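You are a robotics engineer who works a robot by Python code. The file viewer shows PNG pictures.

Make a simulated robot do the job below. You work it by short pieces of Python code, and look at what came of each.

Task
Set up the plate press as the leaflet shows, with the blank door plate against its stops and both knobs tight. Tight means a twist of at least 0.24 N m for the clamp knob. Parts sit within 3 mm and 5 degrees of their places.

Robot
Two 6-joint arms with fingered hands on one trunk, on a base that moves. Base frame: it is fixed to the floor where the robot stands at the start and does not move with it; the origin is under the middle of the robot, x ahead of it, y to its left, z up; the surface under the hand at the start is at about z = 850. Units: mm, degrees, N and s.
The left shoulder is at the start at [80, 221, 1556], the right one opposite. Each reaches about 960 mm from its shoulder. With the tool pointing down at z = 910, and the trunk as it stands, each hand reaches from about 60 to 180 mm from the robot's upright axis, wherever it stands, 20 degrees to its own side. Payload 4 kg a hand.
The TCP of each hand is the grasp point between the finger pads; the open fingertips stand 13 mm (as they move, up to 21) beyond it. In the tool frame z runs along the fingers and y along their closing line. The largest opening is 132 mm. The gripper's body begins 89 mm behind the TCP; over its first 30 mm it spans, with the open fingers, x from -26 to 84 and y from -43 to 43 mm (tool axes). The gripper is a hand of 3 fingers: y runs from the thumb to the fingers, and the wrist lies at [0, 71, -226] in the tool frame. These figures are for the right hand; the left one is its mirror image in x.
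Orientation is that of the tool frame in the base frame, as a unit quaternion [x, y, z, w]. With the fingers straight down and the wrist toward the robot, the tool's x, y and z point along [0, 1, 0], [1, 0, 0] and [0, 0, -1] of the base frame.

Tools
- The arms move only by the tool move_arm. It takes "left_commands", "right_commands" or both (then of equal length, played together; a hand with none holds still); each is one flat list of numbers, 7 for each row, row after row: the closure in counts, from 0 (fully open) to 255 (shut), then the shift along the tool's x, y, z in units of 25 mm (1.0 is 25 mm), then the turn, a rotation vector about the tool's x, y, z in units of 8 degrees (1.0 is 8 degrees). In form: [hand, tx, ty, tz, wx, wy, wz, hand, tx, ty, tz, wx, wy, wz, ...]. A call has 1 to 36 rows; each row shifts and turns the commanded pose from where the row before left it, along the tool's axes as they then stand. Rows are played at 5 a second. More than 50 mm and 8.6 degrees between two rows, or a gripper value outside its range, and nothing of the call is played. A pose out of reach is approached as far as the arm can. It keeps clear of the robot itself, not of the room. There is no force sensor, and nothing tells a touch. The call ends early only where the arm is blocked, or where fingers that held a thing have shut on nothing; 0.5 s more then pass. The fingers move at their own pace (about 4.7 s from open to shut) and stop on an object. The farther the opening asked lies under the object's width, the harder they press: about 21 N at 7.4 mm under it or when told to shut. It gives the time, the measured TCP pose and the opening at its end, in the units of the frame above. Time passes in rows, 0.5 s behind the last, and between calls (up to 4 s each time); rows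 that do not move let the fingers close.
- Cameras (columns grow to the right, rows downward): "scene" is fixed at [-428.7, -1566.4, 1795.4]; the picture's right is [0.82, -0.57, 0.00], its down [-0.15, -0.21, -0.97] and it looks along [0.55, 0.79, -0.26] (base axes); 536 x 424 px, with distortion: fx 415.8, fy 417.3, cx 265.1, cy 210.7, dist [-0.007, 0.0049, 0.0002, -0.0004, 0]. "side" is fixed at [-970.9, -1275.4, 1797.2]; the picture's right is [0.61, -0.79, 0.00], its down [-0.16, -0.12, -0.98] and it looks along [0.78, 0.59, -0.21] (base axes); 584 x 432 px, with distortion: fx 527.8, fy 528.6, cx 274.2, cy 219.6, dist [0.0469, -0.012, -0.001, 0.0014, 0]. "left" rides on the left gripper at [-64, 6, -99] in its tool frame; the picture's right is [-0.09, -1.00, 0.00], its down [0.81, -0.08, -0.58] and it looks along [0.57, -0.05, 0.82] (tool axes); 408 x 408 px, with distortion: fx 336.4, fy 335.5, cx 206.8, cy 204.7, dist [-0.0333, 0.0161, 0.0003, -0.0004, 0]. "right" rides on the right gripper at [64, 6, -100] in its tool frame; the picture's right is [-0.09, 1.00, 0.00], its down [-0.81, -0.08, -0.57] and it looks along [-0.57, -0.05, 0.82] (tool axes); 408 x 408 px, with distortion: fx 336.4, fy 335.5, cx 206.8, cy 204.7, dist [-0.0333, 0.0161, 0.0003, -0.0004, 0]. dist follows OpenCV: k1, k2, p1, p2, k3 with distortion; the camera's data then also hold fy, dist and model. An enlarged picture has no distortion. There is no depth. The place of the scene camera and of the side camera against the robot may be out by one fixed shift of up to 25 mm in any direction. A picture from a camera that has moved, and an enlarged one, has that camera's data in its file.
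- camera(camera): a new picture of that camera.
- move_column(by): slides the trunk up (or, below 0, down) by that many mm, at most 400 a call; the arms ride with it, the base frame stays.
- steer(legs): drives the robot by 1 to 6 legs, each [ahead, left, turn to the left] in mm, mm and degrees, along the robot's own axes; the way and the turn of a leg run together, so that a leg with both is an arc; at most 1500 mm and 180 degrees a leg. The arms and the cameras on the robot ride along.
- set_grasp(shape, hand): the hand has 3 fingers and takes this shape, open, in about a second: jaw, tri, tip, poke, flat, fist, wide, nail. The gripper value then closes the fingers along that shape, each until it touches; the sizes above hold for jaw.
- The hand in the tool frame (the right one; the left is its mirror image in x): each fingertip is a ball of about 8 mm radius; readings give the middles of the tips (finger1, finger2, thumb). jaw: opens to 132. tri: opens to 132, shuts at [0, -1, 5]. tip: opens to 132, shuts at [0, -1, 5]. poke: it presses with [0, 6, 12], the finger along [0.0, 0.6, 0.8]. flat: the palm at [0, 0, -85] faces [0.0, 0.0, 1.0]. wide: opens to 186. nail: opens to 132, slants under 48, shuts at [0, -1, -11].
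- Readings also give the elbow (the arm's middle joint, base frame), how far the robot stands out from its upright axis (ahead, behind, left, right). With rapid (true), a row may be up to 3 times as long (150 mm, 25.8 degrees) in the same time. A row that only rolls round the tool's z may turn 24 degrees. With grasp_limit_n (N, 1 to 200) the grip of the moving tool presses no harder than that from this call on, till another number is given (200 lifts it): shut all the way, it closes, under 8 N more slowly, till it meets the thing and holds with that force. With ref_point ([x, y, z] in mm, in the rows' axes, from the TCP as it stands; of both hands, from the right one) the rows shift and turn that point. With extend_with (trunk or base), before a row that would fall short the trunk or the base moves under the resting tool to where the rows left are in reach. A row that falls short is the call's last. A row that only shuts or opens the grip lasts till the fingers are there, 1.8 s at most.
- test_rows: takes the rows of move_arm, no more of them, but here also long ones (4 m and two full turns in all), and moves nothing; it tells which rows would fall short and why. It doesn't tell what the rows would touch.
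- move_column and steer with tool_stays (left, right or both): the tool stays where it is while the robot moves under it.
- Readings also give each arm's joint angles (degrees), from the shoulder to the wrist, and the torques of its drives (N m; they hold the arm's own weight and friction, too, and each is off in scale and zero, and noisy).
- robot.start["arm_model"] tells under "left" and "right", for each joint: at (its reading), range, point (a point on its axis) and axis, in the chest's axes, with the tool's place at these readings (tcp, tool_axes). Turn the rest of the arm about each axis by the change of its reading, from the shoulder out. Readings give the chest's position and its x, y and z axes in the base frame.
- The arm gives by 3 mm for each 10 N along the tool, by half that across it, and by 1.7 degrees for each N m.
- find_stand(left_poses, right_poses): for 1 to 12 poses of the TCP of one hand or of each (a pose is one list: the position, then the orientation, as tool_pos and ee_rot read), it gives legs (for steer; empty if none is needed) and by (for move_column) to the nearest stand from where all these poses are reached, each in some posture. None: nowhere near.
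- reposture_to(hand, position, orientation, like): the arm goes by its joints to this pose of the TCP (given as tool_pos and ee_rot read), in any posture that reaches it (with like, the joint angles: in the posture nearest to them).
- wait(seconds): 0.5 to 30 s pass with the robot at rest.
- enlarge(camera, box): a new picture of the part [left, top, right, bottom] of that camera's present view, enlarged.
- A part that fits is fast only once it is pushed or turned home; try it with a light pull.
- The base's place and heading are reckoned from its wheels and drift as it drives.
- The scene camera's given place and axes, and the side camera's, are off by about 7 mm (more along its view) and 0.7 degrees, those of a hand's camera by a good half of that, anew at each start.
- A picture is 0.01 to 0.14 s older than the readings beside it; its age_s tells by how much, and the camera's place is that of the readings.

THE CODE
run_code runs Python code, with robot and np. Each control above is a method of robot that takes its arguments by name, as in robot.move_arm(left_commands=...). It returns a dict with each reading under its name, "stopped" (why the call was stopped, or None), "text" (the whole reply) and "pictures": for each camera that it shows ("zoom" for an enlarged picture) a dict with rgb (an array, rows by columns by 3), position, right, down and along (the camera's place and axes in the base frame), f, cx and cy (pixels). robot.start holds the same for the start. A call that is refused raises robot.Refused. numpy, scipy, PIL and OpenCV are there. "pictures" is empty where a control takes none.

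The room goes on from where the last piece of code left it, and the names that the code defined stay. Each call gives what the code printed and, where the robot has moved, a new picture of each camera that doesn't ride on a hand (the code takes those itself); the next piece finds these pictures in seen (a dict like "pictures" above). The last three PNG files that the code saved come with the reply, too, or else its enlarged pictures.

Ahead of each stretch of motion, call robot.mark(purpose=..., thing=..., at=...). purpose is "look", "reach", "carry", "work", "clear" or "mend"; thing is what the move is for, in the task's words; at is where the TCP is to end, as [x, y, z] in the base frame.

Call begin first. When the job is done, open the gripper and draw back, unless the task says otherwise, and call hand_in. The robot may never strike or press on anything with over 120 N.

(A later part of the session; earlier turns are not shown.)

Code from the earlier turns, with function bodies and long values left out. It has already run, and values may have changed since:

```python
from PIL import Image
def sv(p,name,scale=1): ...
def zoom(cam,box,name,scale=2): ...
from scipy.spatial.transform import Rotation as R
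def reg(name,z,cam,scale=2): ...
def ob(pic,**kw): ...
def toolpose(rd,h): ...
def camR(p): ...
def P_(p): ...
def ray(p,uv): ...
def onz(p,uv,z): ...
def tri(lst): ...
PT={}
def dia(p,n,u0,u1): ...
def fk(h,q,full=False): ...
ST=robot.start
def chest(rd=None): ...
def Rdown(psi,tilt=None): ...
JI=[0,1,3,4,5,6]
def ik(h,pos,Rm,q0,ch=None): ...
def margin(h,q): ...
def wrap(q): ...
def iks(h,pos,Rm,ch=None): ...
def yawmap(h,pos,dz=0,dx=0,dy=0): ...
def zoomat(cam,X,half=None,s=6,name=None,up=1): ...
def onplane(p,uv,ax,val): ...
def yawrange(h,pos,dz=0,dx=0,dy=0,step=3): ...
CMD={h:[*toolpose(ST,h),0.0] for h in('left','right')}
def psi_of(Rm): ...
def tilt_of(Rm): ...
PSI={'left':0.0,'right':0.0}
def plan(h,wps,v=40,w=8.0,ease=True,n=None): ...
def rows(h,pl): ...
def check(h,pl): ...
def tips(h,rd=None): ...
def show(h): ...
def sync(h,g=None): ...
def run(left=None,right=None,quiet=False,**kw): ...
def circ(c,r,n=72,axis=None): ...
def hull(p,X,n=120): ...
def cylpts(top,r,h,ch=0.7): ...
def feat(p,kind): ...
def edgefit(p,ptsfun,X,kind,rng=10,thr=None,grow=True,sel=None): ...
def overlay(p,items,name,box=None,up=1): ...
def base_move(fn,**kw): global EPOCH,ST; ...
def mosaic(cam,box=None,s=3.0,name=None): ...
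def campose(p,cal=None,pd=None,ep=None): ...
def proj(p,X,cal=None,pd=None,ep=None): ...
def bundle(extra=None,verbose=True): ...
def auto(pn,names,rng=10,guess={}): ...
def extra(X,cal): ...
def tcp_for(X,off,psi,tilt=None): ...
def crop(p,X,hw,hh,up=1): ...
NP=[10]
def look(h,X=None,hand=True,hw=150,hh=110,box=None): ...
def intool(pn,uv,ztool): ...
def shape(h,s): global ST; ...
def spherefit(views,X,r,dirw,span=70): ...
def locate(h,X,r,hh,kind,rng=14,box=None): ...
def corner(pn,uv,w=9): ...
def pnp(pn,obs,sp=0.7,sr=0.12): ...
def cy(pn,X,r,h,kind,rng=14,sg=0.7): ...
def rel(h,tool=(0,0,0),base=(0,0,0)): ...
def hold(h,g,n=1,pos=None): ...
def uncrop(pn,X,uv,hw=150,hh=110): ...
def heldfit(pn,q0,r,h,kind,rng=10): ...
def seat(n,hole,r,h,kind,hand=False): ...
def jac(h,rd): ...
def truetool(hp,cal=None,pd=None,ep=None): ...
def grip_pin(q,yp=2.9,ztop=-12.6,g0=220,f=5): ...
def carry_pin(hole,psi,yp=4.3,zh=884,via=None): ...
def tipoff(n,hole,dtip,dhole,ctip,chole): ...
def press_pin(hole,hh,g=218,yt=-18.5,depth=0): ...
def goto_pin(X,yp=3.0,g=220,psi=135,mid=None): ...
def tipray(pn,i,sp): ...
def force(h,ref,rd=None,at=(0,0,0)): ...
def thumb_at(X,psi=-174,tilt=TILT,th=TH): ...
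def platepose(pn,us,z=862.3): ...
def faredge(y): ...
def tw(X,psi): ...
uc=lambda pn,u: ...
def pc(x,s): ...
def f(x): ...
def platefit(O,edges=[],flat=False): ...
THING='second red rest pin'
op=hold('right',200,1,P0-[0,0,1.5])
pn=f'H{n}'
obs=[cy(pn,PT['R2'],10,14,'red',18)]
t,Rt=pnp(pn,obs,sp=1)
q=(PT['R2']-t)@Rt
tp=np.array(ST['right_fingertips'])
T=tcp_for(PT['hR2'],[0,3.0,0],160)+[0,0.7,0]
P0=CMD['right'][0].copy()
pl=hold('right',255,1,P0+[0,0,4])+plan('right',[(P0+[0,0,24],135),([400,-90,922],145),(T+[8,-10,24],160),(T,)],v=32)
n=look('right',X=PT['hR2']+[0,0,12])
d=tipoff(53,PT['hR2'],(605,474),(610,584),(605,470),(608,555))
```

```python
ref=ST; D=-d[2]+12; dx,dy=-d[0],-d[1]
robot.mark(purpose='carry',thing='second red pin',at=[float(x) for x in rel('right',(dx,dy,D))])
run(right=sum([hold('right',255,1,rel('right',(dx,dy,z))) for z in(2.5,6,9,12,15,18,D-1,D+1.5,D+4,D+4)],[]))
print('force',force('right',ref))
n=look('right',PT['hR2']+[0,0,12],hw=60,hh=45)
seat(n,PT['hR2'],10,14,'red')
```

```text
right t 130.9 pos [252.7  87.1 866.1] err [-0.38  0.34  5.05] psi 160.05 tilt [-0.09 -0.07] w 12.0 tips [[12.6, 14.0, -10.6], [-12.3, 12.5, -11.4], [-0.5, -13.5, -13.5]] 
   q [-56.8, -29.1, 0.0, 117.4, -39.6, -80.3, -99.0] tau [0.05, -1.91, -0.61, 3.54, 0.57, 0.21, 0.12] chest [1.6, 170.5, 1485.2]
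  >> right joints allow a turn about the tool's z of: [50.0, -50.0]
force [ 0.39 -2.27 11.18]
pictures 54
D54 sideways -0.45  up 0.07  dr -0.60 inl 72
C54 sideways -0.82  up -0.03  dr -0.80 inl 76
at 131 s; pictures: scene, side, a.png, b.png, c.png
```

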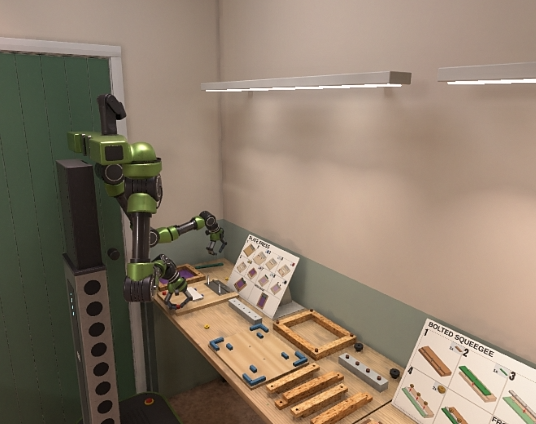

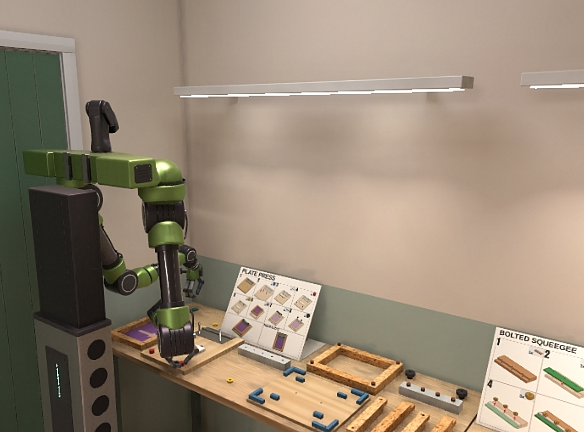

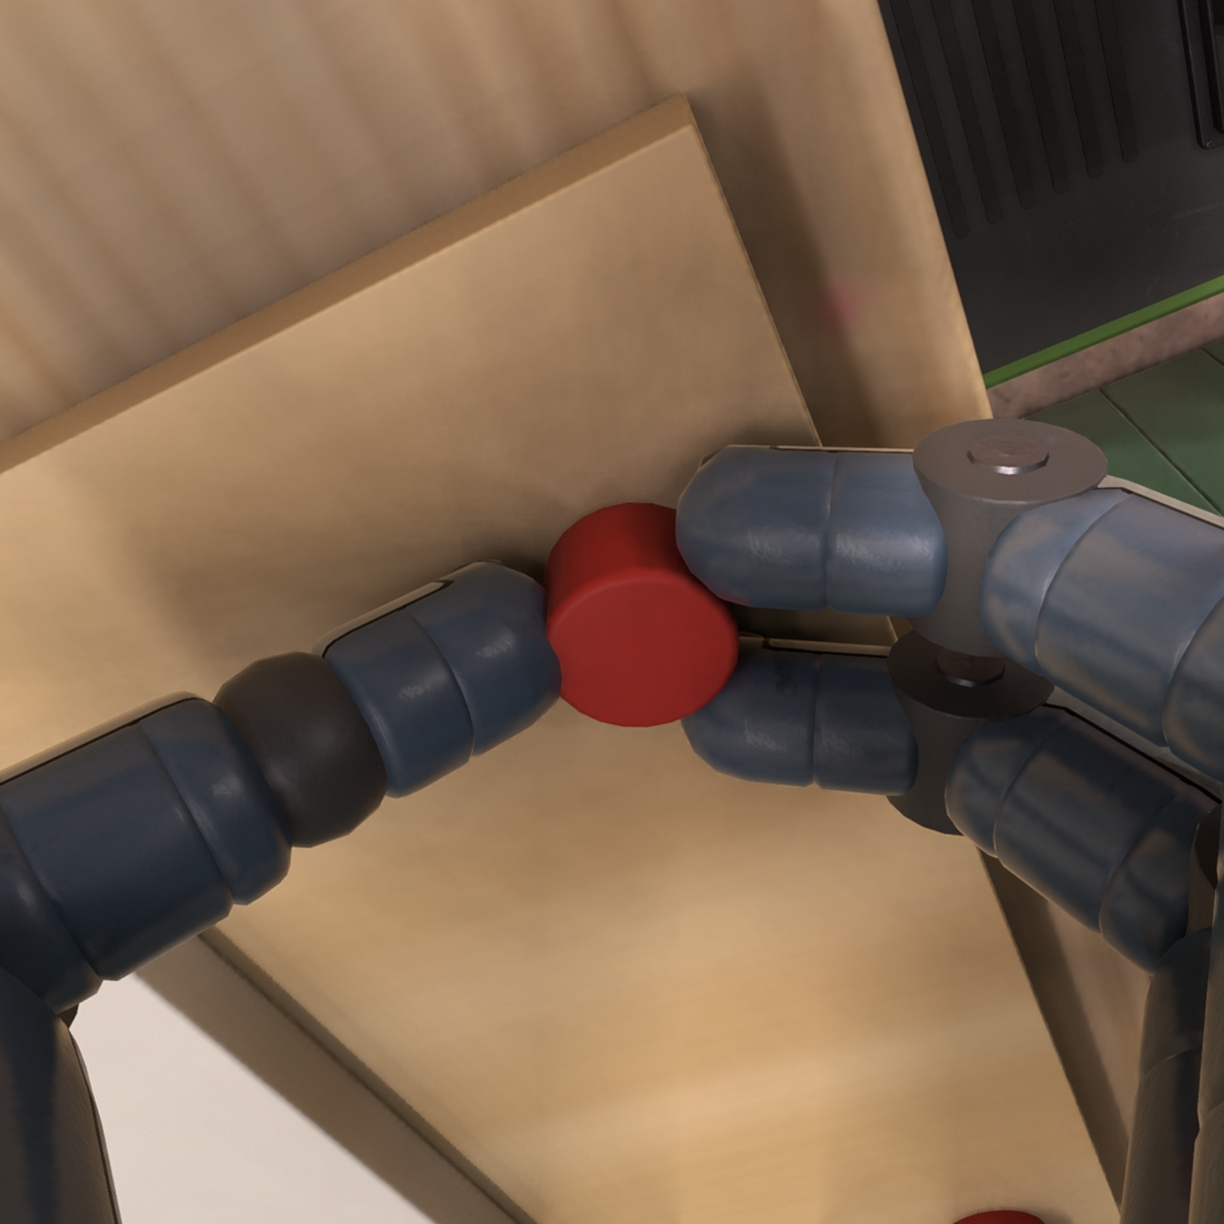

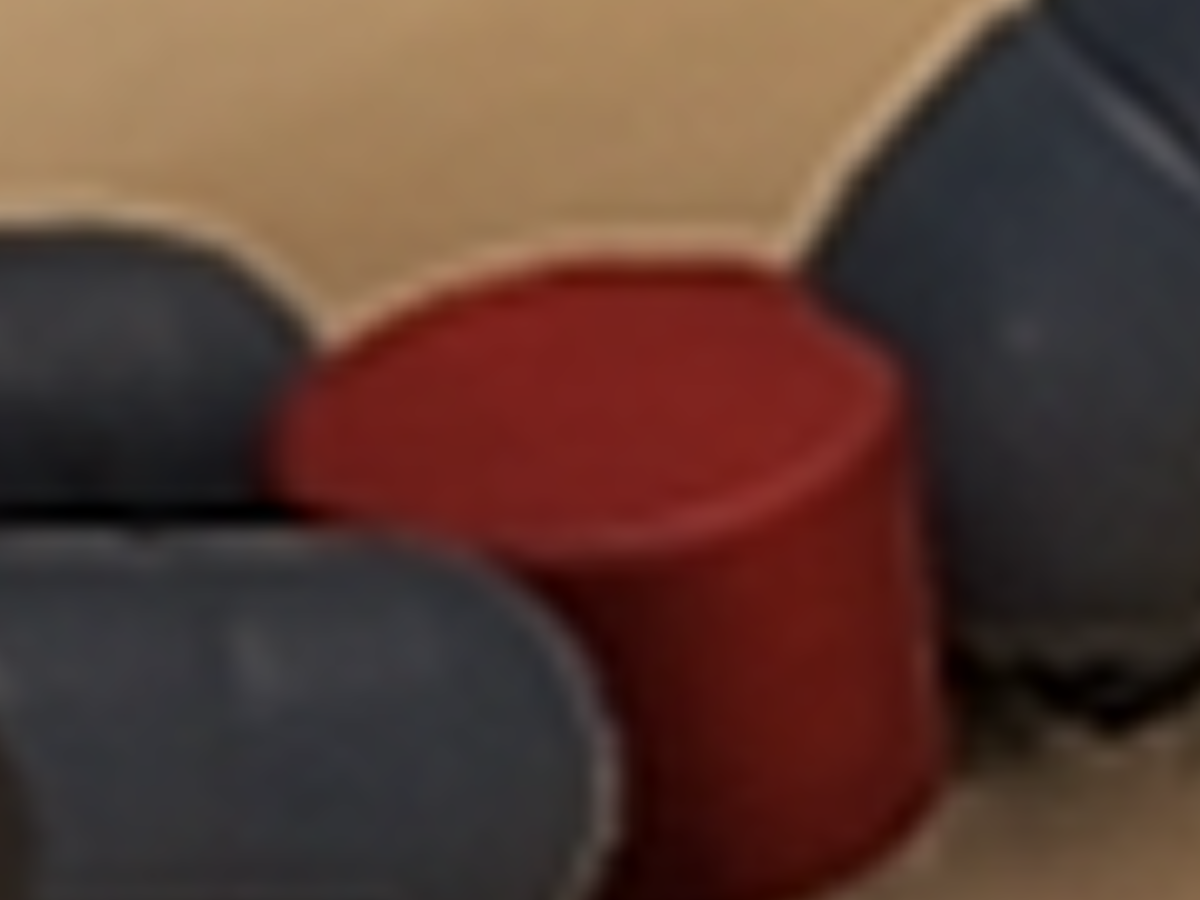

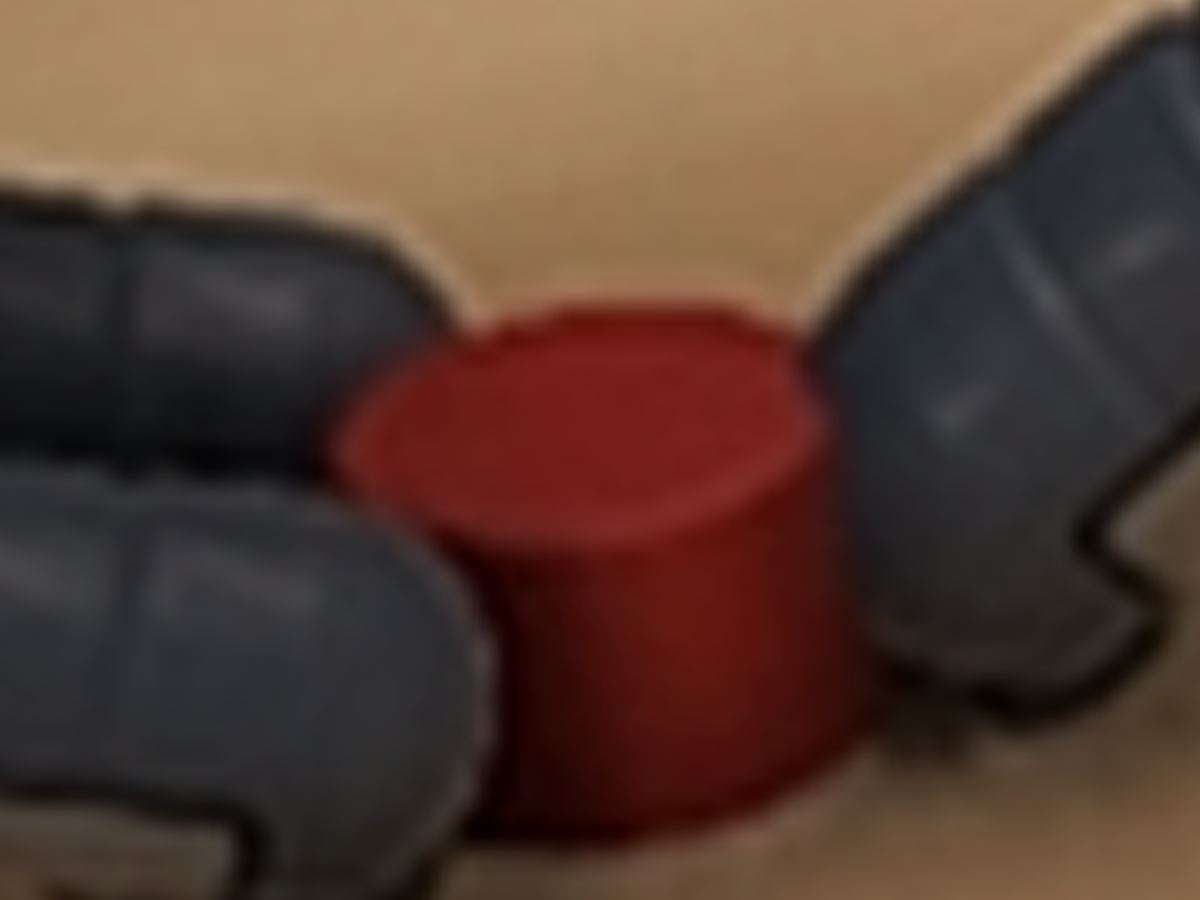

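```python
robot.mark(purpose='work',thing='second red pin',at=[float(x) for x in rel('right',(0,0,-5.5))])
run(right=hold('right',255,1,rel('right',(0,0,-3)))+hold('right',255,1,rel('right',(0,0,-5.5))))
print('force',force('right',ref))
n=look('right',PT['hR2']+[0,0,12],hw=150,hh=110)
seat(n,PT['hR2'],10,14,'red')
```

```text
right t 131.9 pos [251.8  86.8 866.6] err [-1.28  0.04  0.05] psi 159.89 tilt [-0.07  0.09] w 11.6 tips [[12.6, 14.0, -10.6], [-12.3, 12.5, -11.4], [-0.5, -14.7, -12.1]] 
   q [-56.9, -29.1, 0.0, 117.6, -39.5, -80.6, -99.1] tau [-0.17, 0.86, -0.56, 7.39, -0.48, 0.08, -0.01] chest [2.8, 170.4, 1485.8]
  >> right joints allow a turn about the tool's z of: [50.0, -50.0]
force [ 0.33 -0.86 -0.86]
pictures 55
D55 sideways -0.16  up 0.12  dr -0.67 inl 78
C55 sideways -0.56  up -0.01  dr -0.67 inl 90
at 132 s; pictures: scene, side, a.png, b.png, c.png
```

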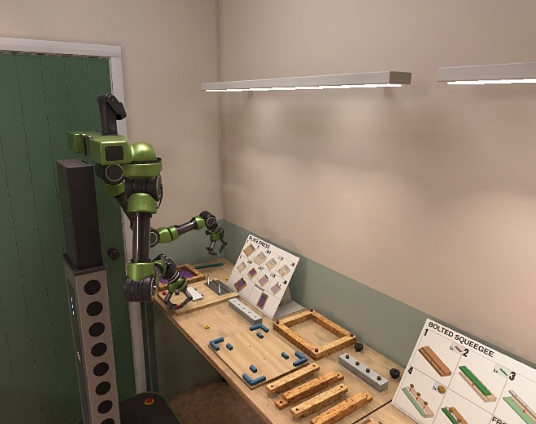

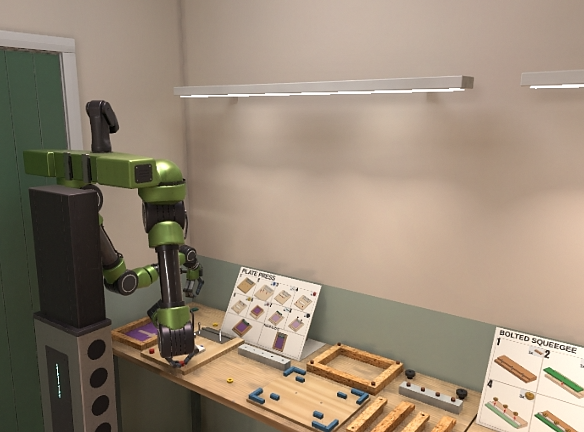

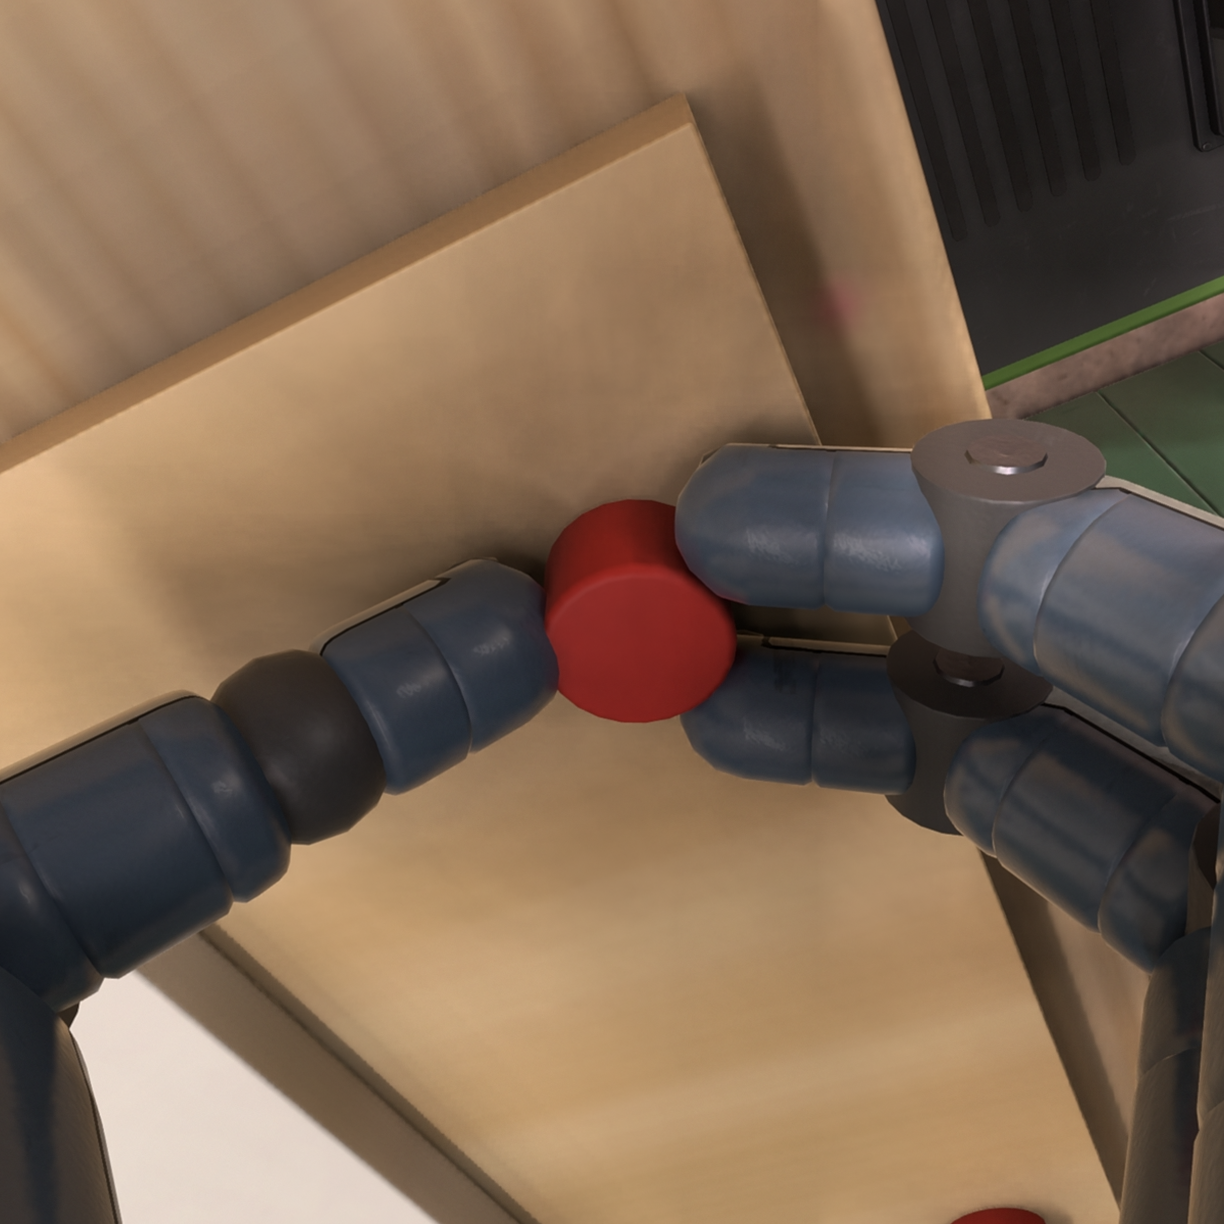

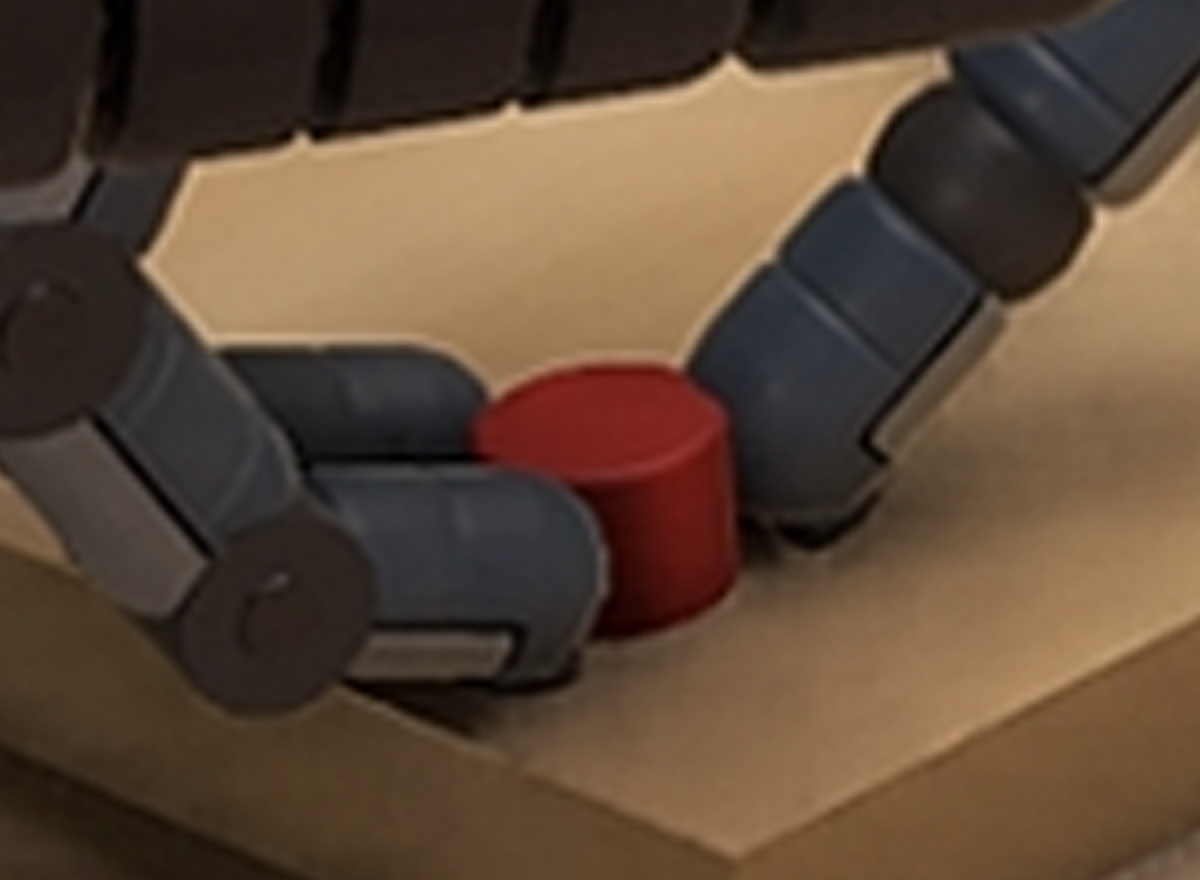

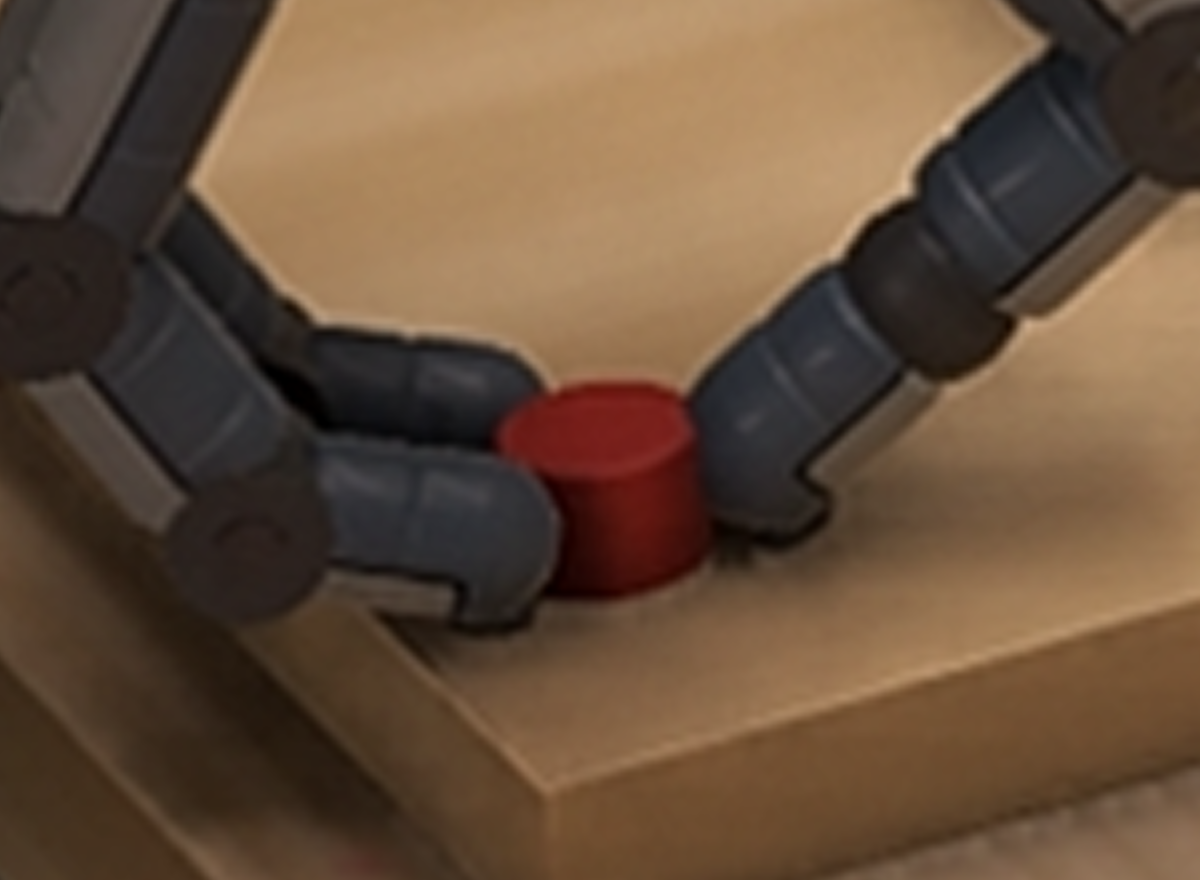

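```python
print({k:np.round(v,1).tolist() for k,v in PT.items()})
ims=[]
for w in('w1','w2'):
    row=[]
    for c,cam in(('D','side'),('C','scene')):
        p=zoomat(cam,PT[w],up=2,name=f'{c}{w}')
        uv,dr,ni,Y=edgefit(p,lambda X:cylpts(X,11,8),PT[w],'yellow',rng=14); print(w,c,uv-proj(p,PT[w]),dr,ni,Y-PT[w])
        row.append(crop(p,PT[w],100,75,3))
    ims.append(np.hstack(row))
Image.fromarray(np.vstack(ims)).save('b.png')
sv(mosaic('left',s=3,name='L55'),'a.png')
```

```text
{'B1': [491.5, -19.4, 889.4], 'B2': [491.2, -62.3, 889.3], 'B3': [490.9, -105.2, 889.3], 'R1': [490.3, -151.5, 894.4], 'R2': [490.0, -201.5, 894.3], 'bFL': [559.9, 294.7, 868.2], 'bFR': [558.7, 45.2, 868.1], 'bH1': [568.8, 506.2, 858.3], 'bH2': [686.0, 478.8, 858.3], 'bNR': [226.9, 47.5, 868.2], 'bNRb': [226.8, 48.4, 850.6], 'fFL': [518.3, 555.4, 874.2], 'fFR': [519.7, 334.9, 874.4], 'fFRb': [519.9, 336.3, 850.8], 'fH1': [505.4, 505.7, 874.1], 'fH2': [506.3, 385.0, 874.2], 'g1': [582.8, -623.0, 879.5], 'g1b': [583.1, -622.9, 850.1], 'g2': [622.5, -623.5, 879.7], 'g3': [581.8, -822.9, 879.7], 'g4': [620.2, -823.7, 879.9], 'hB1': [363.2, 248.7, 868.1], 'hB2': [397.4, 211.4, 868.2], 'hB3': [396.8, 131.4, 868.2], 'hR1': [251.9, 257.5, 868.1], 'hR2': [250.5, 87.4, 868.2], 'hd1': [472.1, 5.8, 879.5], 'hd1b': [471.0, 4.7, 850.7], 'hd2': [511.5, 5.2, 880.3], 'hd3': [470.2, -224.2, 879.9], 'hd4': [510.1, -224.4, 879.4], 'k1': [707.7, -609.2, 874.0], 'k2': [688.9, -797.5, 874.0], 'lfNL': [469.0, 255.2, 873.4], 'lfNR': [468.2, 87.1, 872.5], 'o1': [467.6, -614.0, 879.5], 'o2': [517.1, -686.6, 864.5], 'o3': [465.9, -753.7, 879.8], 'pNL': [659.0, 402.7, 862.1], 's1b': [484.8, 231.2, 872.8], 's1t': [484.6, 230.7, 923.0], 's2b': [483.4, 110.0, 873.8], 's2t': [484.0, 110.8, 922.5], 'sc1': [543.7, 229.3,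 872.5], 'sc2': [543.3, 169.1, 872.9], 'sc3': [543.4, 110.4, 871.9], 'w1': [620.6, 270.2, 858.6], 'w2': [293.9, -113.8, 858.6], 'pFL': [714.1, 408.4, 860.4], 'dot1': [592.7, 305.1, 849.7], 'dot2': [559.0, 325.2, 850.0], 'pNR': [667.2, 263.1, 860.9], 'ft': [759.0, 192.5, 853.7]}
w1 D [-0.11 -1.11] -0.27994871242863134 121 [0.04 0.09 0.41]
w1 C [ 0.38 -1.23] -0.5864005359733238 92 [0.22 0.02 0.55]
w2 D [0.06 0.29] -0.49616212085788275 121 [-0.   -0.02 -0.09]
w2 C [-0.18  0.64] -0.4415067597789747 121 [-0.09 -0.01 -0.22]
at 132 s; pictures: b.png, a.png
```

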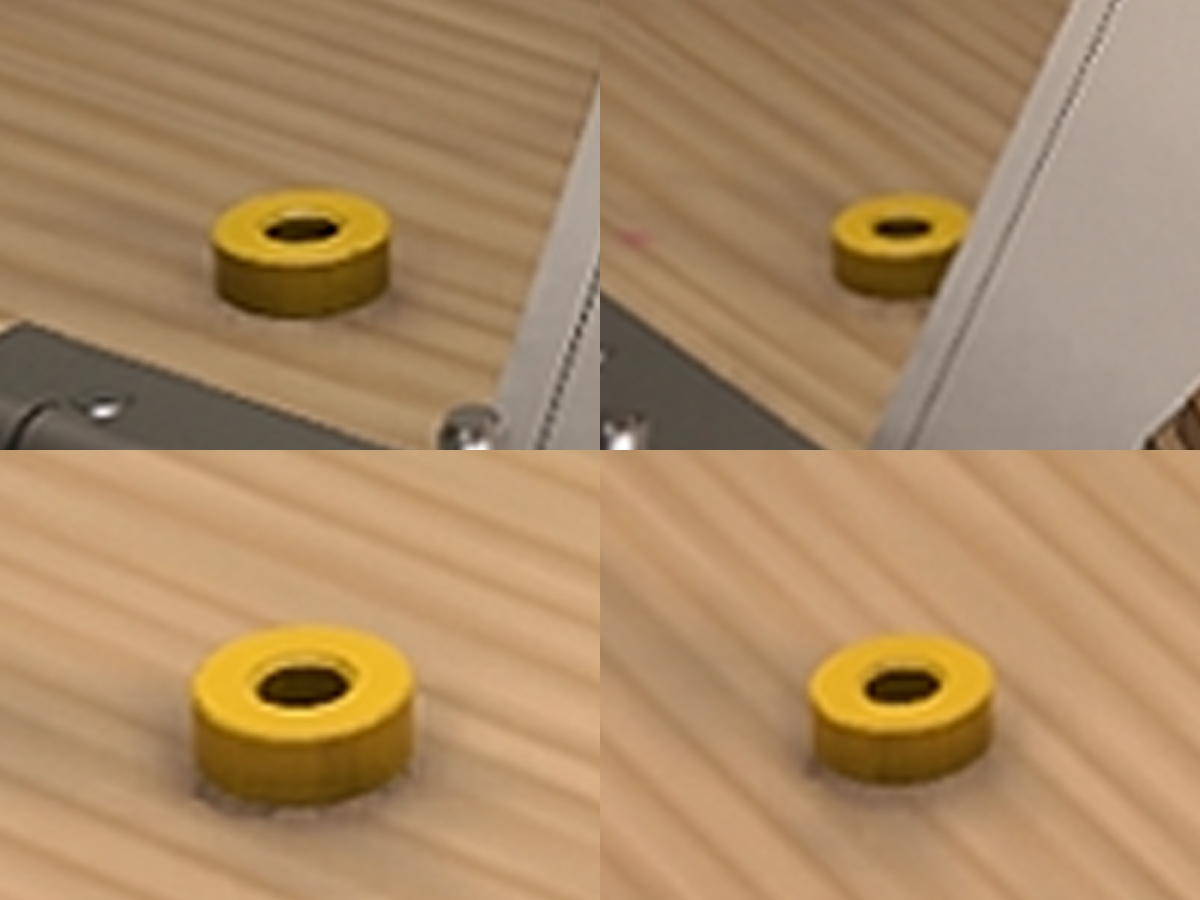

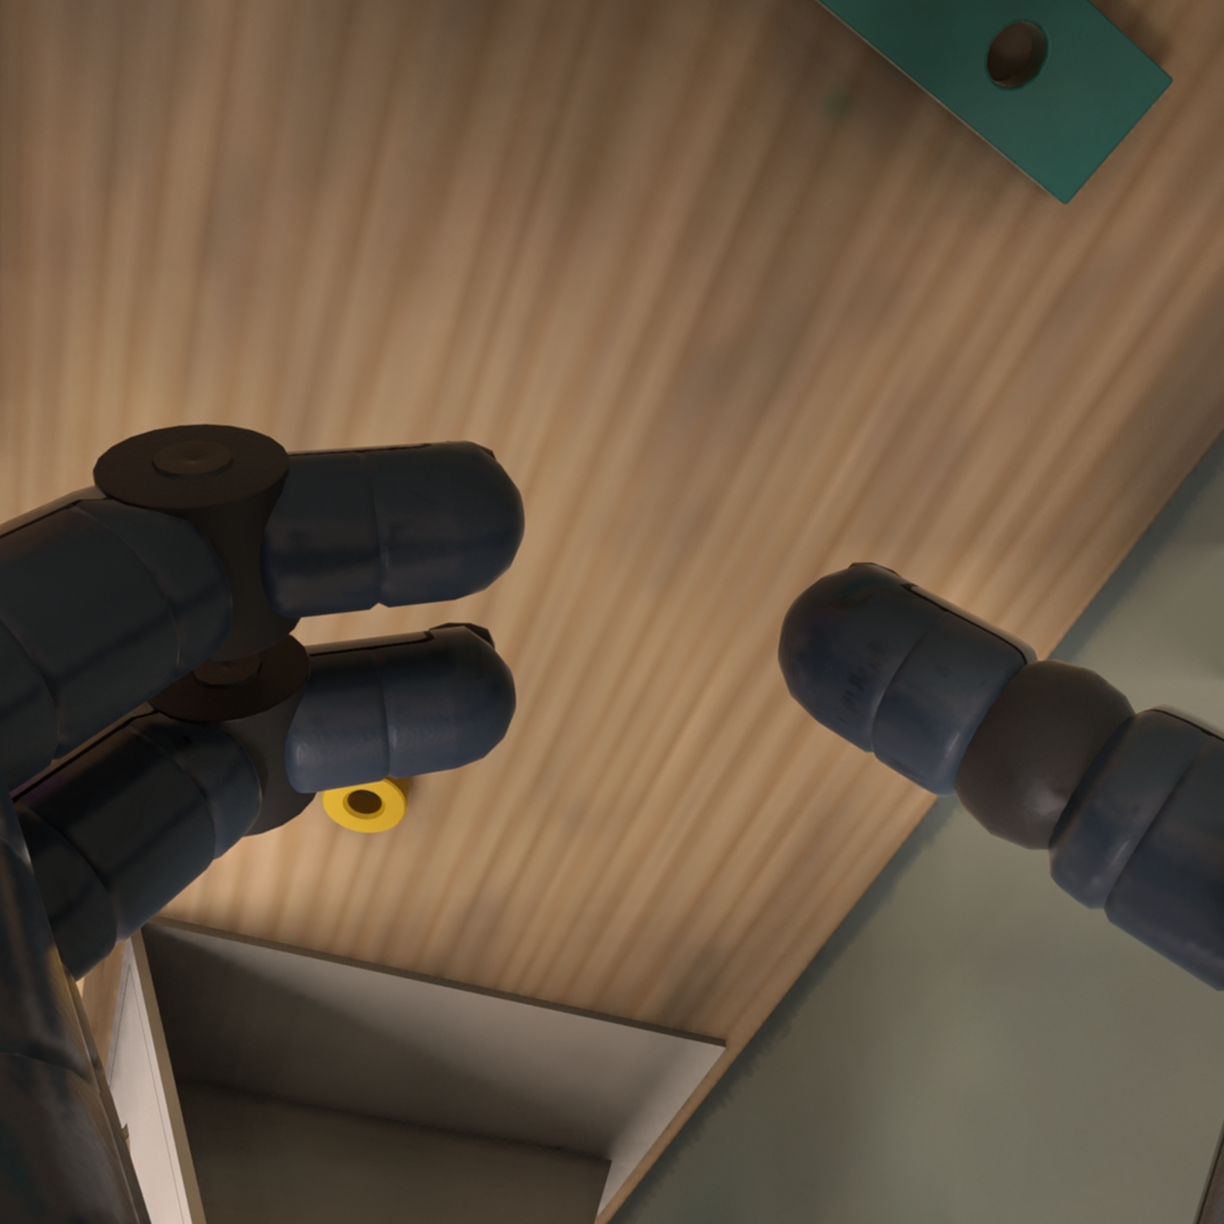

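```python
def qq(h,pos,psi,tilt=None,d=(0,0,0),yaw=0,pr=True):
    c,C=chest(); ch=(c+np.array(d,float),R.from_euler('z',yaw,degrees=True).as_matrix()@C)
    ss=iks(h,pos,Rdown(psi,tilt),ch)
    if not ss:
        if pr: print(h,pos,psi,'none')
        return None
    q=ss[0]; P=fk(h,q,True)[2]@ch[1].T+ch[0]
    if pr: print(h,np.round(pos),psi,tilt,d,'q',np.round(q[JI]).astype(int),'margin',int(margin(h,q)),'elbow',np.round(P[2]),'wrist',np.round(P[4]))
    return q
for psi in(-178,-160,-135,135): qq('left',(623,270,848),psi); qq('left',(485,231,925),psi); qq('left',(485,231,872),psi)
print()
for psi in(-90,90):
    qq('left',(389,349,866),psi); qq('left',(389,349,950),psi); qq('left',(367,76,950),psi); qq('left',(367,76,898),psi)
    qq('right',(389,349,866),psi); qq('right',(389,349,950),psi); qq('right',(367,76,950),psi); qq('right',(367,76,898),psi)
print()
for psi in(-103,77): qq('left',(627,492,848),psi)
for psi in(-180,0): qq('left',(484,170,925),psi)
```

```text
left [623 270 848] -178 None (0, 0, 0) q [ -15   18   66  -15  -47 -157] margin 15 elbow [ 226.  353. 1142.] wrist [ 552.  267. 1074.]
left [485 231 925] -178 None (0, 0, 0) q [ -26   -1  104  -19  -68 -150] margin 21 elbow [ 107.  378. 1111.] wrist [ 414.  228. 1151.]
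left [485 231 872] -178 None (0, 0, 0) q [ -26   -1   95  -20  -59 -147] margin 24 elbow [ 105.  379. 1110.] wrist [ 414.  228. 1098.]
left [623 270 848] -160 None (0, 0, 0) q [ -17   20   64  -29  -54 -132] margin 39 elbow [ 235.  344. 1147.] wrist [ 557.  246. 1074.]
left [485 231 925] -160 None (0, 0, 0) q [ -29    1  101  -30  -76 -131] margin 39 elbow [ 118.  370. 1112.] wrist [ 419.  207. 1151.]
left [485 231 872] -160 None (0, 0, 0) q [ -29    1   93  -31  -68 -126] margin 45 elbow [ 116.  371. 1112.] wrist [ 419.  207. 1098.]
left [623 270 848] -135 None (0, 0, 0) q [ -19   25   57  -39  -67 -105] margin 48 elbow [ 259.  329. 1162.] wrist [ 573.  220. 1074.]
left [485 231 925] -135 None (0, 0, 0) q [ -31    5   97  -38  -90 -109] margin 24 elbow [ 140.  355. 1116.] wrist [ 435.  181. 1151.]
left [485 231 872] -135 None (0, 0, 0) q [ -31    5   88  -39  -83 -103] margin 31 elbow [ 139.  356. 1116.] wrist [ 435.  181. 1098.]
left [623 270 848] 135 None (0, 0, 0) q [ -8  20  64  29 -54 132] margin 39 elbow [ 240.  368. 1147.] wrist [ 573.  320. 1074.]
left [485 231 925] 135 None (0, 0, 0) q [-17  -1 104  19 -68 151] margin 21 elbow [ 109.  382. 1111.] wrist [ 435.  281. 1151.]
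left [485 231 872] 135 None (0, 0, 0) q [-17  -1  95  20 -59 147] margin 24 elbow [ 107.  383. 1110.] wrist [ 435.  281. 1098.]

left [389 349 866] -90 None (0, 0, 0) q [ -20   -8  101  -39 -105  -77] margin 9 elbow [  66.  396. 1109.] wrist [ 389.  278. 1092.]
left [389 349 950] -90 None (0, 0, 0) q [ -20   -7  114  -42 -116  -86] margin -1 elbow [  72.  394. 1109.] wrist [ 389.  278. 1176.]
left [367  76 950] -90 None (0, 0, 0) q [ -53   16   87  -31 -132  -52] margin -17 elbow [ 162.  279. 1137.] wrist [ 367.    5. 1176.]
left [367  76 898] -90 None (0, 0, 0) q [ -53   16   78  -28 -125  -47] margin -9 elbow [ 161.  281. 1136.] wrist [ 367.    5. 1124.]
right [389 349 866] -90 None (0, 0, 0) q [-46  11  80  30 -63 129] margin 42 elbow [ 154.   30. 1126.] wrist [ 389.  278. 1092.]
right [389 349 950] -90 None (0, 0, 0) q [-46  11  93  27 -75 136] margin 35 elbow [ 155.   31. 1126.] wrist [ 389.  278. 1176.]
right [367  76 950] -90 None (0, 0, 0) q [-11 -13 119  39 -96 109] margin 18 elbow [  35.  -58. 1112.] wrist [ 367.    5. 1176.]
right [367  76 898] -90 None (0, 0, 0) q [-11 -13 112  39 -89 104] margin 25 elbow [  29.  -59. 1112.] wrist [ 367.    5. 1124.]
left [389 349 866] 90 None (0, 0, 0) q [  5 -11 104  40 -96  88] margin 19 elbow [  47.  389. 1110.] wrist [ 389.  420. 1092.]
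left [389 349 950] 90 None (0, 0, 0) q [   5  -10  117   42 -106   98] margin 8 elbow [  52.  390. 1110.] wrist [ 389.  420. 1176.]
left [367  76 950] 90 None (0, 0, 0) q [-40   0 106  30 -80 132] margin 34 elbow [ 109.  365. 1111.] wrist [ 367.  147. 1176.]
left [367  76 898] 90 None (0, 0, 0) q [-40   0  99  31 -73 128] margin 42 elbow [ 105.  369. 1111.] wrist [ 367.  147. 1124.]
right [389 349 866] 90 None (0, 0, 0) q [ -56   32   47  -23 -113  -36] margin 2 elbow [ 207.  145. 1190.] wrist [ 389.  420. 1092.]
right [389 349 950] 90 None (0, 0, 0) q [ -56   30   66  -26 -128  -44] margin -12 elbow [ 199.  133. 1179.] wrist [ 389.  420. 1176.]
right [367  76 950] 90 None (0, 0, 0) q [ -34   -4  111  -40 -125  -74] margin -10 elbow [  88.  -43. 1109.] wrist [ 367.  147. 1176.]
right [367  76 898] 90 None (0, 0, 0) q [ -34   -5  104  -37 -118  -68] margin -3 elbow [  83.  -47. 1109.] wrist [ 367.  147. 1124.]

left [627 492 848] -103 None (0, 0, 0) q [  3  27  53 -40 -72 -96] margin 43 elbow [ 281.  404. 1169.] wrist [ 611.  423. 1074.]
left [627 492 848] 77 None (0, 0, 0) q [ 17  47  17  34 -87  52] margin 15 elbow [ 364.  478. 1257.] wrist [ 643.  561. 1074.]
left [484 170 925] -180 None (0, 0, 0) q [ -34    3   99  -22  -69 -145] margin 27 elbow [ 128.  359. 1114.] wrist [ 413.  170. 1151.]
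left [484 170 925] 0 None (0, 0, 0) q [ -25   23   72   21 -131   34] margin -15 elbow [ 243.  315. 1156.] wrist [ 555.  170. 1151.]
at 132 s; pictures: none, as the robot has not moved
```

```python
def toolray(pn,uv):
    o,d=ray(pn,uv); t,Rt=truetool(pn); return Rt.T@(o-t),Rt.T@d
def onx(pn,uv,x):
    o,d=toolray(pn,uv); return o+d*(x-o[0])/d[0]
for x in(-19,-20,-21):
    print(x,onx('L55',(192,466),x),onx('L55',(94,472),x),onx('L55',(288,460),x))
print('far finger disc',onx('L55',(228,675),3.5),onx('L55',(308,665),3.5))
# right hand seen from the fixed cameras
t,Rt=truetool('H55'); X=PT['hR2']+[0,0,12]
def fx(pn,uv,x):
    o,d=ray(pn,uncrop(pn,X,uv)); o=Rt.T@(o-t); d=Rt.T@d; return o+d*(x-o[0])/d[0]
print('disc',(tri([('D55',uncrop('D55',X,(272,606))),('C55',uncrop('C55',X,(247,547)))])-t)@Rt, fx('D55',(272,606),20.5))
print('prox disc',fx('D55',(40,322),20.5))
print('back plate',fx('D55',(160,612),18),fx('D55',(45,440),18))
sv(zoomat('side',np.array([560,270,865.]),up=2,name='Dw1b'),'b.png')
```

```text
-19 [-19.    43.34 -18.08] [-19.    50.9  -20.56] [-19.    35.52 -15.49]
-20 [-20.    42.58 -19.91] [-20.    49.97 -22.33] [-20.    34.93 -17.38]
-21 [-21.    41.83 -21.75] [-21.    49.05 -24.11] [-21.    34.35 -19.27]
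far finger disc [  3.5   42.47 -19.95] [  3.5   35.09 -17.49]
disc [ 18.78  38.1  -17.09] [ 20.5   38.81 -18.58]
prox disc [ 20.5   56.19 -46.7 ]
back plate [ 18.    46.8  -19.23] [ 18.    55.29 -35.73]
at 132 s; pictures: b.png
```

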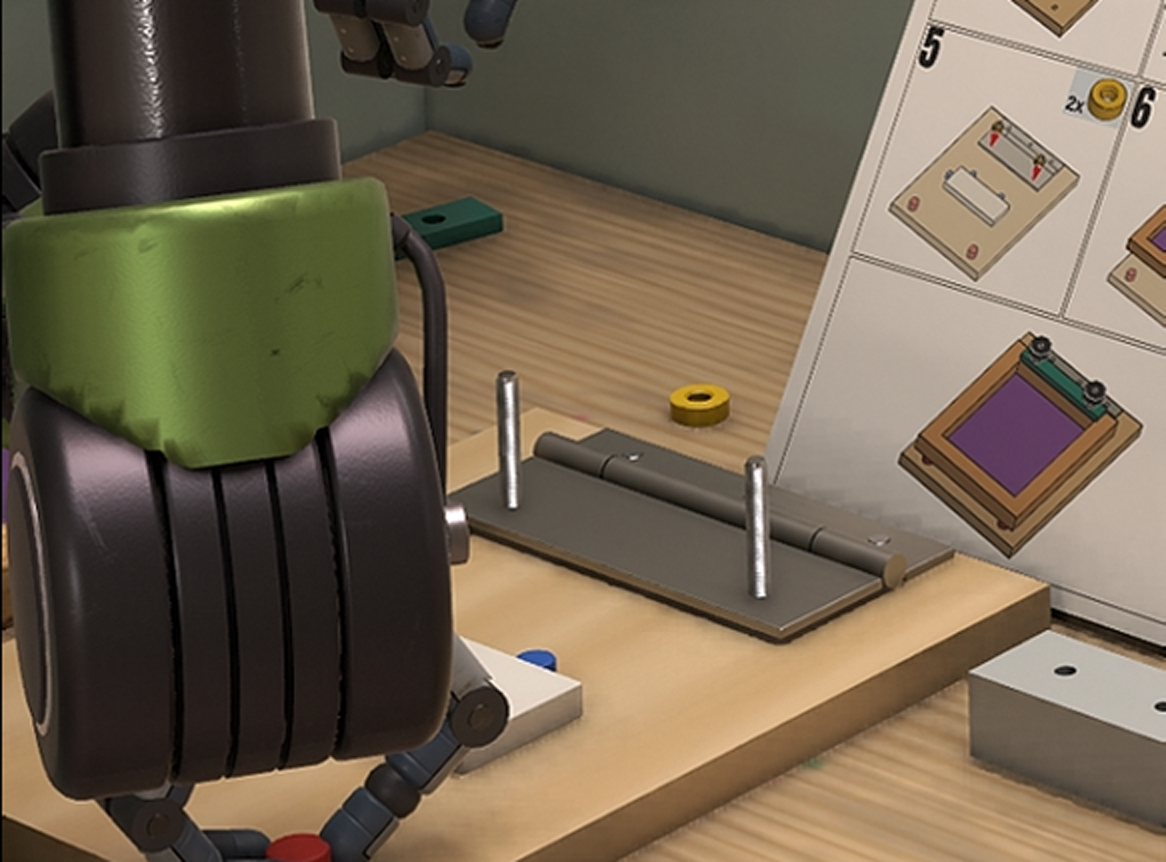

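```python
THING='yellow washers'
P0=CMD['right'][0].copy()
robot.mark(purpose='clear',thing='second red pin',at=[float(P0[0]),float(P0[1]),900.])
run(right=hold('right',200,1),quiet=True)
TR=tcp_for(PT['w2'],[0,2.7,0],135); TR[2]=866; TL=tcp_for(PT['w1'],[0,2.7,0],-178); TL[2]=869
pr=plan('right',[(P0+[0,0,30],160,200),(np.r_[(P0[:2]+TR[:2])/2,915],147,200),(np.r_[TR[:2]+[-2,10],890],136,200),(TR,135,200)],v=30)
pl=plan('left',[(np.r_[TL[:2]+[2,12],905],-177,201),(TL,-178,201)],n=len(pr))
check('right',pr); check('left',pl)
robot.mark(purpose='reach',thing=THING,at=[float(x) for x in TR])
run(left=pl,right=pr)
sv(mosaic('left',s=3,name='L56'),'a.png'); sv(mosaic('right',s=3,name='R56'),'b.png'); NP[0]=56
ims=[]
for w in('w1','w2'):
    ims.append(np.hstack([crop(zoomat(cam,PT[w],up=2,name=f'{c}56{w}'),PT[w]+[0,0,10],150,112,2) for c,cam in(('D','side'),('C','scene'))]))
Image.fromarray(np.vstack(ims)).save('c.png')
```

```text
>> right joints allow a turn about the tool's z of: [50.0, -50.0]
right rows 11 margins [28 24 21 20 19 18 19 20 23 26 28] q end [   5.58  -32.71    0.    119.17  -29.08  -57.25 -130.96]
every row is in reach
left rows 11 margins [ 8  8  8  9  9 10 11 11 13 13 14] q end [ -14.75   17.7     0.     70.81  -13.77  -50.64 -158.25]
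every row is in reach
left t 135.9 pos [624.3 271.1 867. ] err [ 1.    0.77 -2.  ] psi -178.06 tilt [0. 0.] w 27.9 tips [[-11.6, 22.0, -11.2], [12.0, 22.2, -11.3], [-0.5, -23.6, -12.3]] 
   q [-14.7, 17.1, 0.0, 71.8, -13.7, -50.8, -158.4] tau [-2.11, 12.17, 1.19, 5.93, -0.09, 0.6, -0.2] chest [2.3, 170.2, 1485.9]
right t 135.9 pos [ 294.9 -116.6  866.2] err [-0.86 -0.91  0.2 ] psi 135.18 tilt [-0.06 -0.15] w 28.4 tips [[12.2, 22.7, -10.3], [-11.5, 21.6, -10.5], [0.5, -24.4, -11.9]] 
   q [6.0, -33.5, 0.0, 119.9, -29.0, -56.6, -131.3] tau [-0.4, -1.27, -0.56, 7.25, -0.53, 0.07, -0.05] chest [2.3, 170.2, 1485.9]
  >> left joints allow a turn about the tool's z of: [0.0, -110.0]
  >> right joints allow a turn about the tool's z of: [80.0, -10.0]
at 136 s; pictures: scene, side, a.png, b.png, c.png
```

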